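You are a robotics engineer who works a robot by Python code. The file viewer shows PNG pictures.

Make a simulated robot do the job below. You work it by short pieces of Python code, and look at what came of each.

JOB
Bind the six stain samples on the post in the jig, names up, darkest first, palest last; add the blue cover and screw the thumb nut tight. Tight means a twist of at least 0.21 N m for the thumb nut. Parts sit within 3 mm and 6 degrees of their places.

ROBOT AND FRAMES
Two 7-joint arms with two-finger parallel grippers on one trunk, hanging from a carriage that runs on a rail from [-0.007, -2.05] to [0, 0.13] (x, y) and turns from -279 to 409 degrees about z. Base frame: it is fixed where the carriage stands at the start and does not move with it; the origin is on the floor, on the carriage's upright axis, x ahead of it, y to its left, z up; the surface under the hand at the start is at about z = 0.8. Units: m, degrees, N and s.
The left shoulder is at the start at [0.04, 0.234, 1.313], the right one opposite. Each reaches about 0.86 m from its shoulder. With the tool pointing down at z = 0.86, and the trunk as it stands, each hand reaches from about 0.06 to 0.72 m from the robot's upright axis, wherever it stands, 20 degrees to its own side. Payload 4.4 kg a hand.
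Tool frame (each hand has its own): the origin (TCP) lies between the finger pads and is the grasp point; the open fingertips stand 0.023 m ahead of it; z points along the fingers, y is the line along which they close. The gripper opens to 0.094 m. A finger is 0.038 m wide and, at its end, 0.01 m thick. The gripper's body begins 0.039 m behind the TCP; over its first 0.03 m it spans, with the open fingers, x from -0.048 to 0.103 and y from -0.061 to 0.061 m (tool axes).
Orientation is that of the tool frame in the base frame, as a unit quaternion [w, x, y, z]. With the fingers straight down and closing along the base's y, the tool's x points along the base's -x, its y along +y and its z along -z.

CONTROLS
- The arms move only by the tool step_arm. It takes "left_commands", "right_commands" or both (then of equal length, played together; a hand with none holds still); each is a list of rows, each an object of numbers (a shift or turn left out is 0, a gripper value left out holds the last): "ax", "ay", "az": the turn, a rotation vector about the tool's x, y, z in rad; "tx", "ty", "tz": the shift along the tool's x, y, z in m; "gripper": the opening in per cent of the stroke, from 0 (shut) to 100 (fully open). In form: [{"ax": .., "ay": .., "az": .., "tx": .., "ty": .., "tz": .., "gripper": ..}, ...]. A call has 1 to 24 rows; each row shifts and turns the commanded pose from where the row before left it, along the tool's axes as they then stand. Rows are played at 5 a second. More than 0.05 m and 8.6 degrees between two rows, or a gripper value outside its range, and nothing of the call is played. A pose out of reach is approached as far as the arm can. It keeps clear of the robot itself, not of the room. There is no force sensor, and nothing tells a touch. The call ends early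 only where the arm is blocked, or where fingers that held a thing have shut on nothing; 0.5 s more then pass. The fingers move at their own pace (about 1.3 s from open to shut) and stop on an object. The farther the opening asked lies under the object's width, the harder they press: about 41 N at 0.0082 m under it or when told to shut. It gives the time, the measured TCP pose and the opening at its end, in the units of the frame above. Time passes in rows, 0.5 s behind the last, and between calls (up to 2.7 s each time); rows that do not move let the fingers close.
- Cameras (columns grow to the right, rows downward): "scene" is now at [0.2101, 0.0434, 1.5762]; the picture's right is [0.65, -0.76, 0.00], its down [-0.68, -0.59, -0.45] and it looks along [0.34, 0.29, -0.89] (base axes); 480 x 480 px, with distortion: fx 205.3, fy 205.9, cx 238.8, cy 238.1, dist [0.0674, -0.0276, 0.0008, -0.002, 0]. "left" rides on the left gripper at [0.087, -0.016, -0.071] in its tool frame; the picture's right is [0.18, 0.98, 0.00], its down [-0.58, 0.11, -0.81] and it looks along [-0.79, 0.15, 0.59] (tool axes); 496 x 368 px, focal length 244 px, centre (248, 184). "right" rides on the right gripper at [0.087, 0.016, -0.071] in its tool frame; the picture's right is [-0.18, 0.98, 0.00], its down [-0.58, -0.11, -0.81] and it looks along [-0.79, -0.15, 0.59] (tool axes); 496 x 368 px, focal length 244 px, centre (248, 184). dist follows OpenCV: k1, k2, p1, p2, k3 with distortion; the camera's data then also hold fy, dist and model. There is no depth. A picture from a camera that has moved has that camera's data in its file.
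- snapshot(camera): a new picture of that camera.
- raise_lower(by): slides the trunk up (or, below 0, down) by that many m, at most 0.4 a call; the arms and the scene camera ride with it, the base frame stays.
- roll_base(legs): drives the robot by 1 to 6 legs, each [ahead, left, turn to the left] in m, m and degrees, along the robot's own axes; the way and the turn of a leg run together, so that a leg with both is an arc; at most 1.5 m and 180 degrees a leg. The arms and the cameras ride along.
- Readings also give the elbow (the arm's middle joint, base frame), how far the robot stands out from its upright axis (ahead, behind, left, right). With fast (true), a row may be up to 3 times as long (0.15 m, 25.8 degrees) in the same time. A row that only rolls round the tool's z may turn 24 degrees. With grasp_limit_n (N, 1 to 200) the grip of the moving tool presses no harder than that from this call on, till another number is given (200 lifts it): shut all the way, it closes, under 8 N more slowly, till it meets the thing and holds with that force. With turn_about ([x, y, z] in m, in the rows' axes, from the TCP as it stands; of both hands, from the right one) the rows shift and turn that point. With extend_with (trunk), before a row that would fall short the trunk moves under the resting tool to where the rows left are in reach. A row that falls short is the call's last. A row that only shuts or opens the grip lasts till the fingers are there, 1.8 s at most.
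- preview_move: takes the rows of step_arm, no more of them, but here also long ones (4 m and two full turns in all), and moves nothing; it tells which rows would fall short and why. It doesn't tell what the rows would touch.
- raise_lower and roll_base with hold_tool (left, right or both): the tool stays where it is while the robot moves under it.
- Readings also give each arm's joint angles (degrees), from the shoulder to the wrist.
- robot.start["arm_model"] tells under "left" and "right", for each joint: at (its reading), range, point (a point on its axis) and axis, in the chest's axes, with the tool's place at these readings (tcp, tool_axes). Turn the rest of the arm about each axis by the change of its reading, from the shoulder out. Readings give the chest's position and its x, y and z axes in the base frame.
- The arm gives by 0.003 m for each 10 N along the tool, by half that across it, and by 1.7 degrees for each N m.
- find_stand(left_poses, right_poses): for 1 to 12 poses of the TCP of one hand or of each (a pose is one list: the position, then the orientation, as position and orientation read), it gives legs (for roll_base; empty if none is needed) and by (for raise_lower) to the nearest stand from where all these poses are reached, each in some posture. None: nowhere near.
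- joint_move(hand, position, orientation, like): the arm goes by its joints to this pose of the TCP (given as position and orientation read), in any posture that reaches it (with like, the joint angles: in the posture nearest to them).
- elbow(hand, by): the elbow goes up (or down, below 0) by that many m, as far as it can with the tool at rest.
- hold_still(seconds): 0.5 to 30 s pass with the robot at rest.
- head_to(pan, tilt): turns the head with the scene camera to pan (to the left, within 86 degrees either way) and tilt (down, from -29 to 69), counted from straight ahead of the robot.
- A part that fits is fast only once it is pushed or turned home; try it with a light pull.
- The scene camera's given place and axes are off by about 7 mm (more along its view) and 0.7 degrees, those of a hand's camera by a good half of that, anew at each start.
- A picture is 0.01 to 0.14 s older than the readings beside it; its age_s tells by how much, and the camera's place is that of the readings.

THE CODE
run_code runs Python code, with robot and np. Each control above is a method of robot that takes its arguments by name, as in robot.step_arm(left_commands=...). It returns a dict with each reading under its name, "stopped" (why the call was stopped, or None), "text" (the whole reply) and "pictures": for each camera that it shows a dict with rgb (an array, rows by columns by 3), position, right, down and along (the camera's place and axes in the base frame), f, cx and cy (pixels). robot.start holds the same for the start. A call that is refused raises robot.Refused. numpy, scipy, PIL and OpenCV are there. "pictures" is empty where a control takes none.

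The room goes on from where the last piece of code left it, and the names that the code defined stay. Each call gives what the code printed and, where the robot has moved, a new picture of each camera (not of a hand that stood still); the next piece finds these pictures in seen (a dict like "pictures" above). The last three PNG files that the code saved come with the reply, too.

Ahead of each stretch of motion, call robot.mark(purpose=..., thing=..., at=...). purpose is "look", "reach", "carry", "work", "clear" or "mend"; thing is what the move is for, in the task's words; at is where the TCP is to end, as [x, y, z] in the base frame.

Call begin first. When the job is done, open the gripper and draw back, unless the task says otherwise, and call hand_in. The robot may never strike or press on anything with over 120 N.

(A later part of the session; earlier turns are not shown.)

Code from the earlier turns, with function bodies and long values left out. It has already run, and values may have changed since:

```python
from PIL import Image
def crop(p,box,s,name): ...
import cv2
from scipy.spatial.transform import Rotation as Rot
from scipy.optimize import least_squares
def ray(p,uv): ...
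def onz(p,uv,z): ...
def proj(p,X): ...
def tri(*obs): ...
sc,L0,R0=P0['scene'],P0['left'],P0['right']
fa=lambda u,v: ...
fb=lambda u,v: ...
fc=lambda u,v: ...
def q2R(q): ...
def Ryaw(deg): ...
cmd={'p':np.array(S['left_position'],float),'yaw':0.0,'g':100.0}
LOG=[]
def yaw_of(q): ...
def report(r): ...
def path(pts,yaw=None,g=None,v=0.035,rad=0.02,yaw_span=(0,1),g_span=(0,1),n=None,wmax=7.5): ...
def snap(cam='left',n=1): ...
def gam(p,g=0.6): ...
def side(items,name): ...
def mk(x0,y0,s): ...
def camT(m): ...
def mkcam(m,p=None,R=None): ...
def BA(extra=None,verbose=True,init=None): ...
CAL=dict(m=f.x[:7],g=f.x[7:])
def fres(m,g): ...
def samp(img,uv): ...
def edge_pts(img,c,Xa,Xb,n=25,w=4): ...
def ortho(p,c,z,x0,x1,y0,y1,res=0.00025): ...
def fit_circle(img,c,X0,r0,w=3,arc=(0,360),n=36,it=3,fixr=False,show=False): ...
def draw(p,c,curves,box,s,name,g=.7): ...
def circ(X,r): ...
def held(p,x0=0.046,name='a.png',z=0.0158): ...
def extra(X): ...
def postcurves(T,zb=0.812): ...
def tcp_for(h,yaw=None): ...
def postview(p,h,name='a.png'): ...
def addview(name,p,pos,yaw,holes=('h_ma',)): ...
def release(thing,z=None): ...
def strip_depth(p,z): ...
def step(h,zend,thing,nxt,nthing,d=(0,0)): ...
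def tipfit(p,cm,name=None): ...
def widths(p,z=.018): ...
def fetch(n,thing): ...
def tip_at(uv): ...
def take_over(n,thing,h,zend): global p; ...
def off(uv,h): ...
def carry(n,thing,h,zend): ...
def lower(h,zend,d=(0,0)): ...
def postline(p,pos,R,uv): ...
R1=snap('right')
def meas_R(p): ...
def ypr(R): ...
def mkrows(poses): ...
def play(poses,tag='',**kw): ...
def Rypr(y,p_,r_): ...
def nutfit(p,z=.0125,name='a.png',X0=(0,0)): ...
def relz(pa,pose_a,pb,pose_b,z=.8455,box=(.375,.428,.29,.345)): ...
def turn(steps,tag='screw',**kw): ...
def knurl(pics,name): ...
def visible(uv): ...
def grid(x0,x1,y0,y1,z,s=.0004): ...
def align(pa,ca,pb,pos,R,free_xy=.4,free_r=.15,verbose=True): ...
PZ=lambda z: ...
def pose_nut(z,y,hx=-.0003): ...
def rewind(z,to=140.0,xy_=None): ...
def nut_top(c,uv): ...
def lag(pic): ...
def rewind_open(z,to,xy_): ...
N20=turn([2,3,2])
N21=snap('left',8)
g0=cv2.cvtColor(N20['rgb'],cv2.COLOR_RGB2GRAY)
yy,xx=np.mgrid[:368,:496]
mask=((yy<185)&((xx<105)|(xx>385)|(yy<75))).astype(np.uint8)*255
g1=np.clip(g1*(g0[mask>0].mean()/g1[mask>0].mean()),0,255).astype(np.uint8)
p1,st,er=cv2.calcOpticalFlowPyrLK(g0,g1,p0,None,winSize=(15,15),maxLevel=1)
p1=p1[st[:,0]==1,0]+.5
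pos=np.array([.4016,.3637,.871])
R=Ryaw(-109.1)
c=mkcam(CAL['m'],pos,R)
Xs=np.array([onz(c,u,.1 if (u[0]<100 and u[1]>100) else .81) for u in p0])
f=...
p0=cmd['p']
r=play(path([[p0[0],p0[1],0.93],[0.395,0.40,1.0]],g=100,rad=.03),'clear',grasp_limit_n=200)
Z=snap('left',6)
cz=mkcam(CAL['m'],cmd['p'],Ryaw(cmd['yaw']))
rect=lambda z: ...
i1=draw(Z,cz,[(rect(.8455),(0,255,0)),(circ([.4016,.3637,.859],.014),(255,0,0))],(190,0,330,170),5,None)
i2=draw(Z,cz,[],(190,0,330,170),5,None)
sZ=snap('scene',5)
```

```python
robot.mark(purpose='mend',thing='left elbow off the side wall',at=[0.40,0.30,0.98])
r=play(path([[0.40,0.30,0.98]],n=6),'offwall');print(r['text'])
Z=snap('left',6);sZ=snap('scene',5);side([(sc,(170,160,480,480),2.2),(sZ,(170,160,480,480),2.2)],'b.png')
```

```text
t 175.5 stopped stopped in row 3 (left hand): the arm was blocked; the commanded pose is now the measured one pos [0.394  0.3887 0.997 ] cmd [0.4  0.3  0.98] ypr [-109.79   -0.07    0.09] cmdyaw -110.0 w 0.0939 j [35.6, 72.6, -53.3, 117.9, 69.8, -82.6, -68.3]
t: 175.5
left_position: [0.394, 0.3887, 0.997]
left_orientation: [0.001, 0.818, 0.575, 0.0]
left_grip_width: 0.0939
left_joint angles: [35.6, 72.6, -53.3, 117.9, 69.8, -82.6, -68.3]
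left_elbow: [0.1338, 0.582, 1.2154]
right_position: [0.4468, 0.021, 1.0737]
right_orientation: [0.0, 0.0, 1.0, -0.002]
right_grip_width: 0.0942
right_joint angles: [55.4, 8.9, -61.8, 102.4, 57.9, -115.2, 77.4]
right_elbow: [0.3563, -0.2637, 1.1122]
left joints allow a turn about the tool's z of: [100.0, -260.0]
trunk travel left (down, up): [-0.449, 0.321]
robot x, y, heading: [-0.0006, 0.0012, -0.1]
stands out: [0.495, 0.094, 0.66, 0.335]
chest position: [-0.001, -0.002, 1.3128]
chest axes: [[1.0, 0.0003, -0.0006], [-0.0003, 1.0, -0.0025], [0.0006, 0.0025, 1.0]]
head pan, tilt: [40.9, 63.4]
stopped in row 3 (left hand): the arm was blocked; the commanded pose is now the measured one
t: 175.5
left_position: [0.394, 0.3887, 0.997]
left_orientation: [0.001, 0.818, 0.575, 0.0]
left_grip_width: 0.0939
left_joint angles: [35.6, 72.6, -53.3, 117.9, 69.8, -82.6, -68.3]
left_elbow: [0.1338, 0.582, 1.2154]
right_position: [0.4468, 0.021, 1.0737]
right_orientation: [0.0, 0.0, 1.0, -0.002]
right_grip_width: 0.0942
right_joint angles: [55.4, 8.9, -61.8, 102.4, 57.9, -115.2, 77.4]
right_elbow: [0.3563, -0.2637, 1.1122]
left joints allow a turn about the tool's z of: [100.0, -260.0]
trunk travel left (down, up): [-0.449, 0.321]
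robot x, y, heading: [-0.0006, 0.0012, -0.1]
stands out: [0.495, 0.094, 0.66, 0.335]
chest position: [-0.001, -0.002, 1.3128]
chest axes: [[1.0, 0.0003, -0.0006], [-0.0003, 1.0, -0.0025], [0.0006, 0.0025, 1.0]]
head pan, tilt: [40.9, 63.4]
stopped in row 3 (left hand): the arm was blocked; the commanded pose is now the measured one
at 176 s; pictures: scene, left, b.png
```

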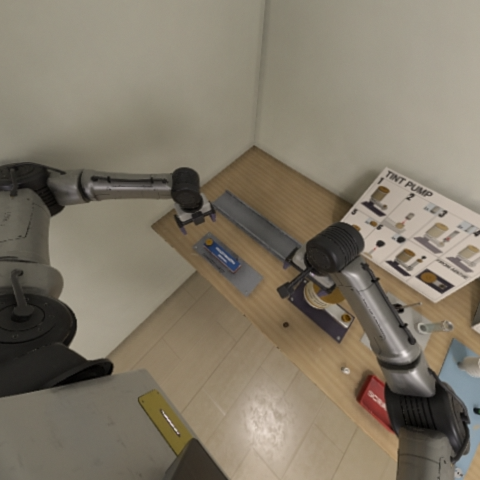

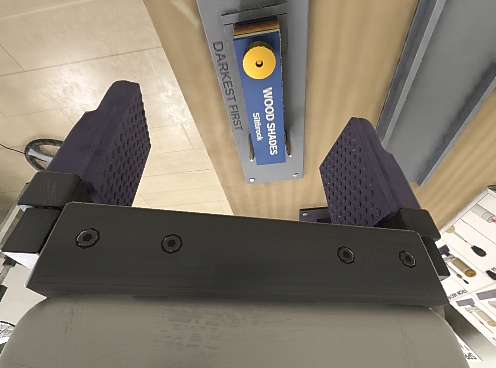

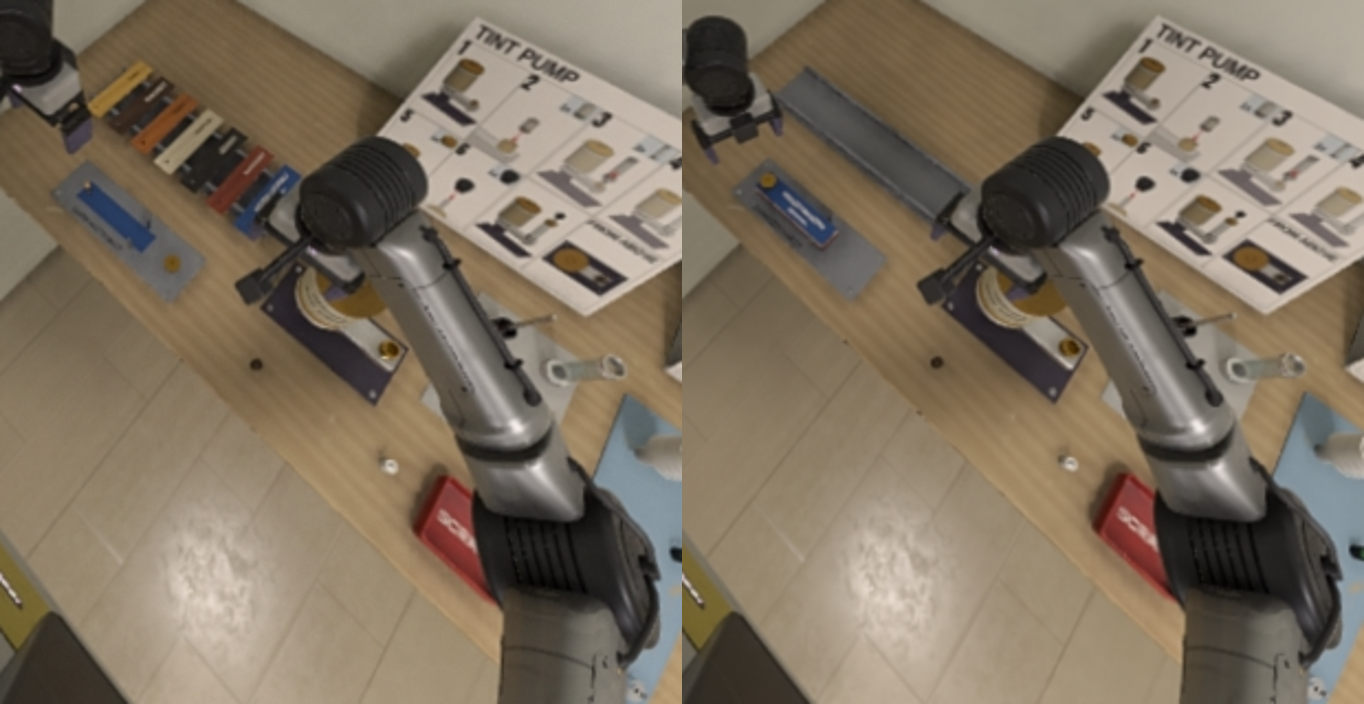

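```python
robot.mark(purpose='mend',thing='left elbow off the side wall',at=[0.394,0.3887,0.997])
r=robot.elbow(hand='left',by=-0.11);print(r['text'])
cmd['p']=np.array(r['left_position'])
```

```text
t: 176.1
left_position: [0.3932, 0.3863, 0.9986]
left_orientation: [0.001, 0.819, 0.574, -0.001]
left_grip_width: 0.0939
left_joint angles: [35.7, 72.2, -53.3, 118.3, 69.6, -82.9, -67.8]
left_elbow: [0.1335, 0.5804, 1.2115]
left hand out of reach, approached as far as the arm can: row 1
right_position: [0.4473, 0.0216, 1.0727]
right_orientation: [0.0, 0.0, 1.0, -0.002]
right_grip_width: 0.0942
right_joint angles: [55.5, 8.8, -61.7, 102.4, 57.9, -115.2, 77.5]
right_elbow: [0.3566, -0.2614, 1.1111]
trunk travel left (down, up): [-0.449, 0.321]
robot x, y, heading: [-0.0006, 0.0013, -0.1]
stands out: [0.495, 0.094, 0.66, 0.335]
chest position: [-0.0015, -0.0023, 1.3121]
chest axes: [[1.0, 0.0001, -0.0008], [-0.0001, 1.0, -0.0018], [0.0008, 0.0018, 1.0]]
head pan, tilt: [40.9, 63.4]
stopped (left hand): the arm was blocked; the commanded pose is now the measured one
at 176 s; pictures: scene, left
```

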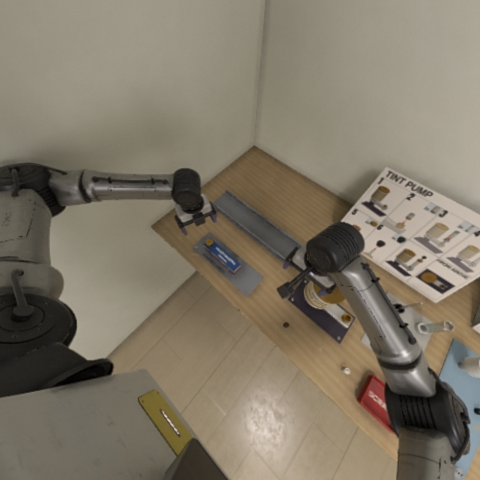

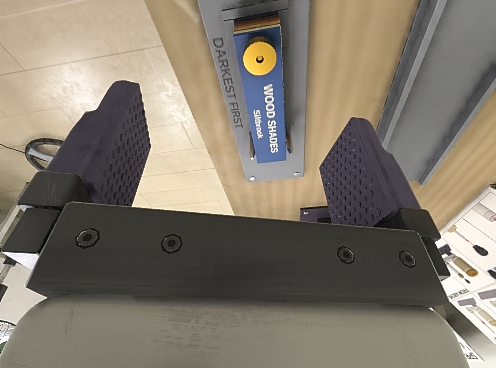

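```python
b=[onz(R1,uv,.808) for uv in((88,34),(228,3),(242,72))];print('bolts',b)
mid=(b[1]+b[2])/2;dirv=(b[0]-b[1]);o,d=ray(R1,(172,158))
t,s=np.linalg.solve(np.c_[d[:2],-dirv[:2]],(mid-o)[:2]);K_=o+t*d;print('knob top',K_)
o,d=ray(R1,(175,137));t=((K_-o)[:2]@d[:2])/(d[:2]@d[:2]);lid=o+t*d;print('lid',lid,'radius',np.linalg.norm(onz(R1,(229,145),lid[2])-lid))
draw(sc,sc,[(circ(lid,.05),(0,255,0)),(circ([lid[0],lid[1],.88],.05),(255,0,0)),([K_],(0,0,255))],(280,240,380,350),8,'a.png');
```

```text
bolts [array([ 0.4577, -0.1842,  0.808 ]), array([ 0.4583, -0.0012,  0.808 ]), array([ 0.5429, -0.0022,  0.808 ])]
knob top [ 0.5004 -0.0516  1.0037]
lid [ 0.4994 -0.0532  0.9786] radius 0.0497197237111239
at 176 s; pictures: a.png
```

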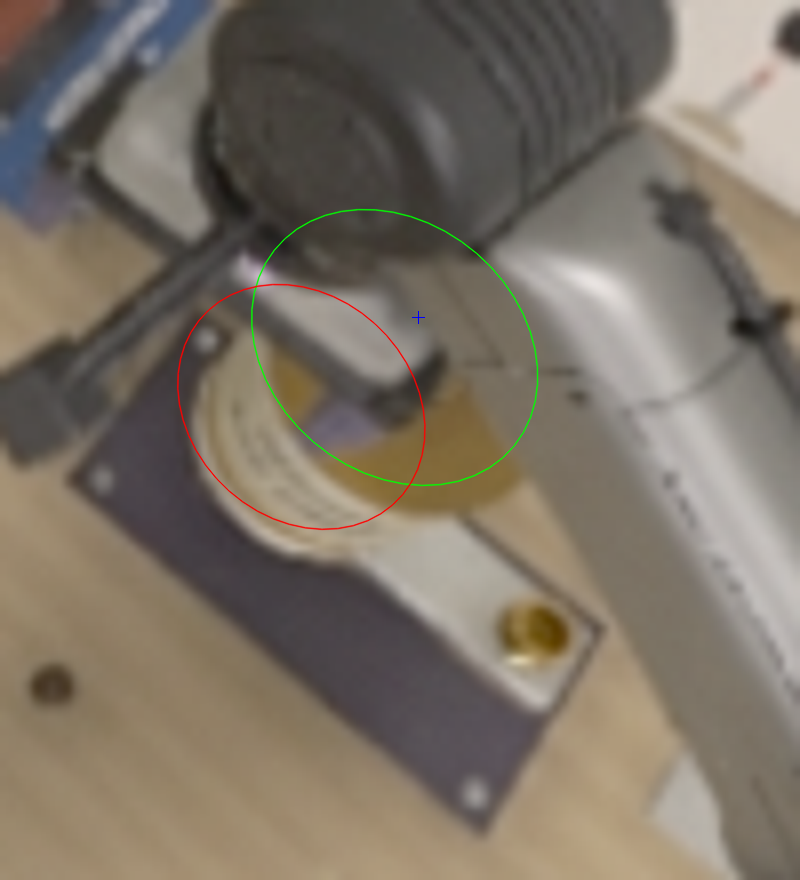

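```python
robot.mark(purpose='mend',thing='left elbow off the side wall',at=[0.393,0.348,0.998])
r=robot.roll_base(legs=[[0,-0.04,0]]);print(r['text'])
Z=snap('left',6);sZ=snap('scene',5);side([(sc,(170,160,480,480),2.2),(sZ,(170,160,480,480),2.2)],'b.png');crop(gam(Z,.8),(190,0,340,170),5,'a.png')
```

```text
t: 177.5
left_position: [0.3946, 0.3501, 0.9998]
left_orientation: [0.001, 0.819, 0.574, 0.001]
left_grip_width: 0.0939
left_joint angles: [35.7, 72.2, -53.3, 118.1, 69.6, -82.9, -67.9]
left_elbow: [0.1358, 0.5427, 1.2115]
right_position: [0.4482, -0.0139, 1.0739]
right_orientation: [0.0, 0.0, 1.0, 0.0]
right_grip_width: 0.0942
right_joint angles: [55.4, 8.8, -61.8, 102.4, 57.9, -115.2, 77.4]
right_elbow: [0.3564, -0.307, 1.1142]
trunk travel left (down, up): [-0.45, 0.32]
robot x, y, heading: [0.0029, -0.0424, 0.3]
stands out: [0.496, 0.094, 0.662, 0.332]
chest position: [0.0007, -0.0387, 1.3122]
chest axes: [[1.0, 0.0, 0.0], [0.0, 1.0, 0.0004], [0.0, -0.0004, 1.0]]
head pan, tilt: [40.9, 63.4]
at 177 s; pictures: scene, right, left, b.png, a.png
```

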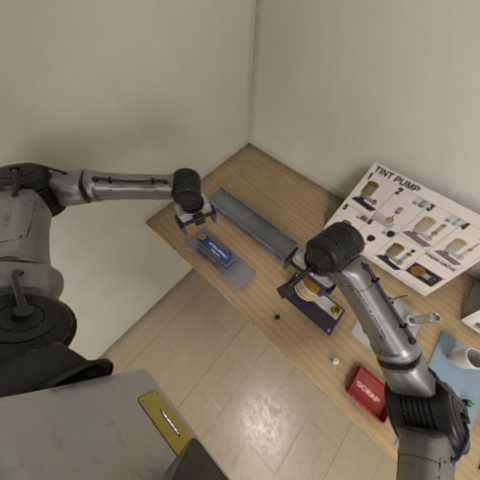

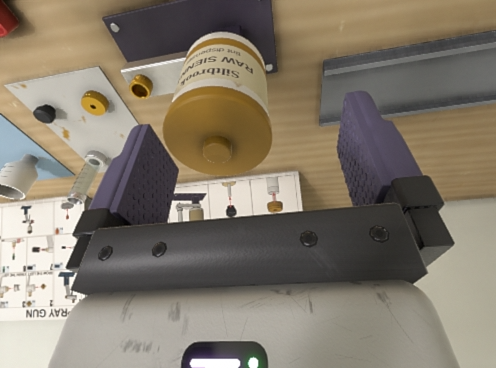

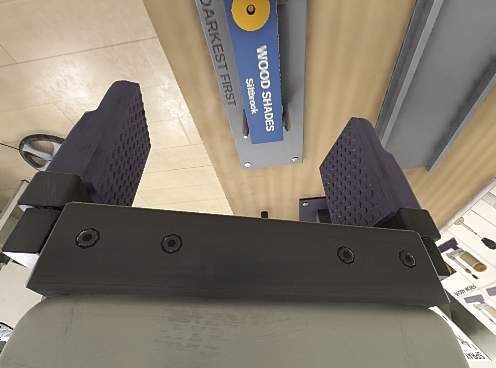

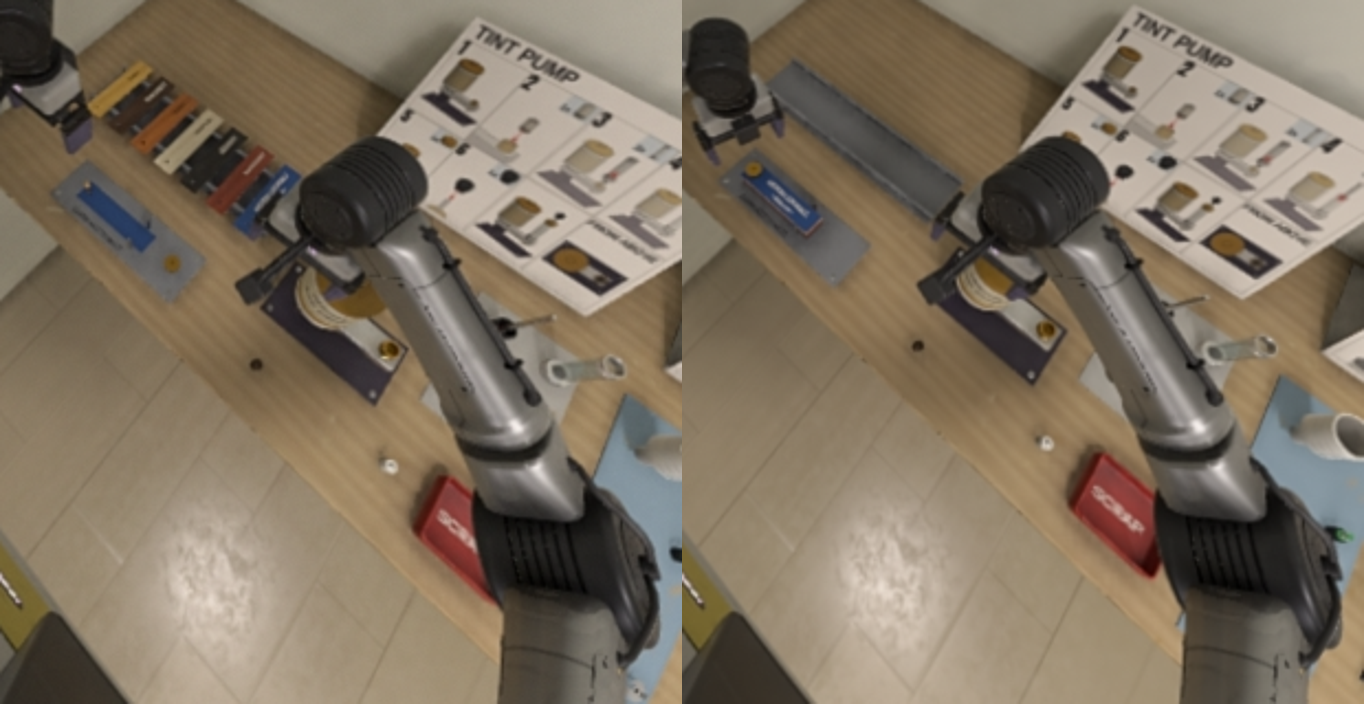

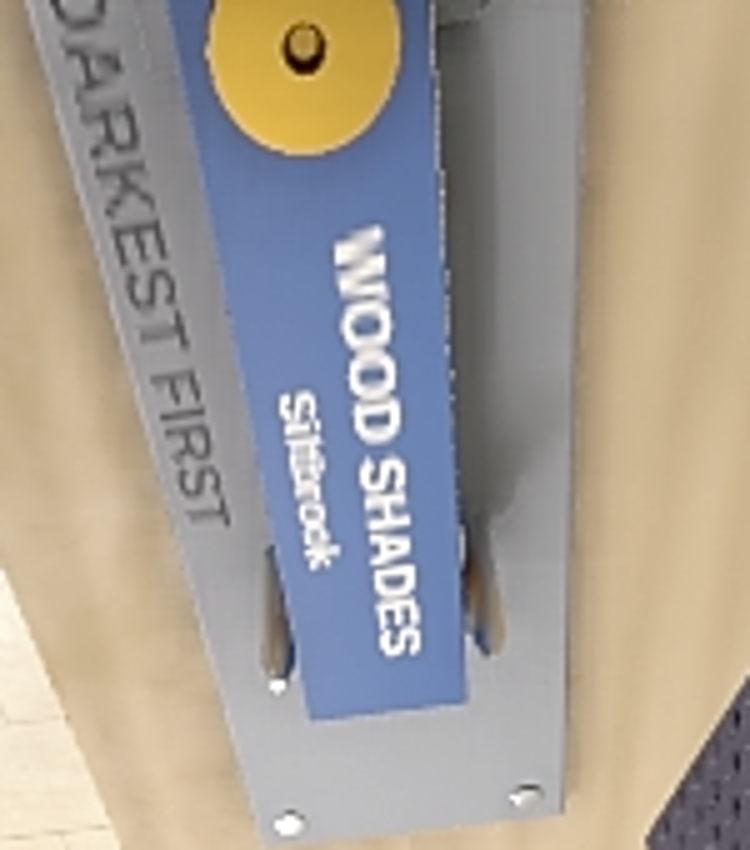

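Request:
hand_in()

```text
Handed in.
```

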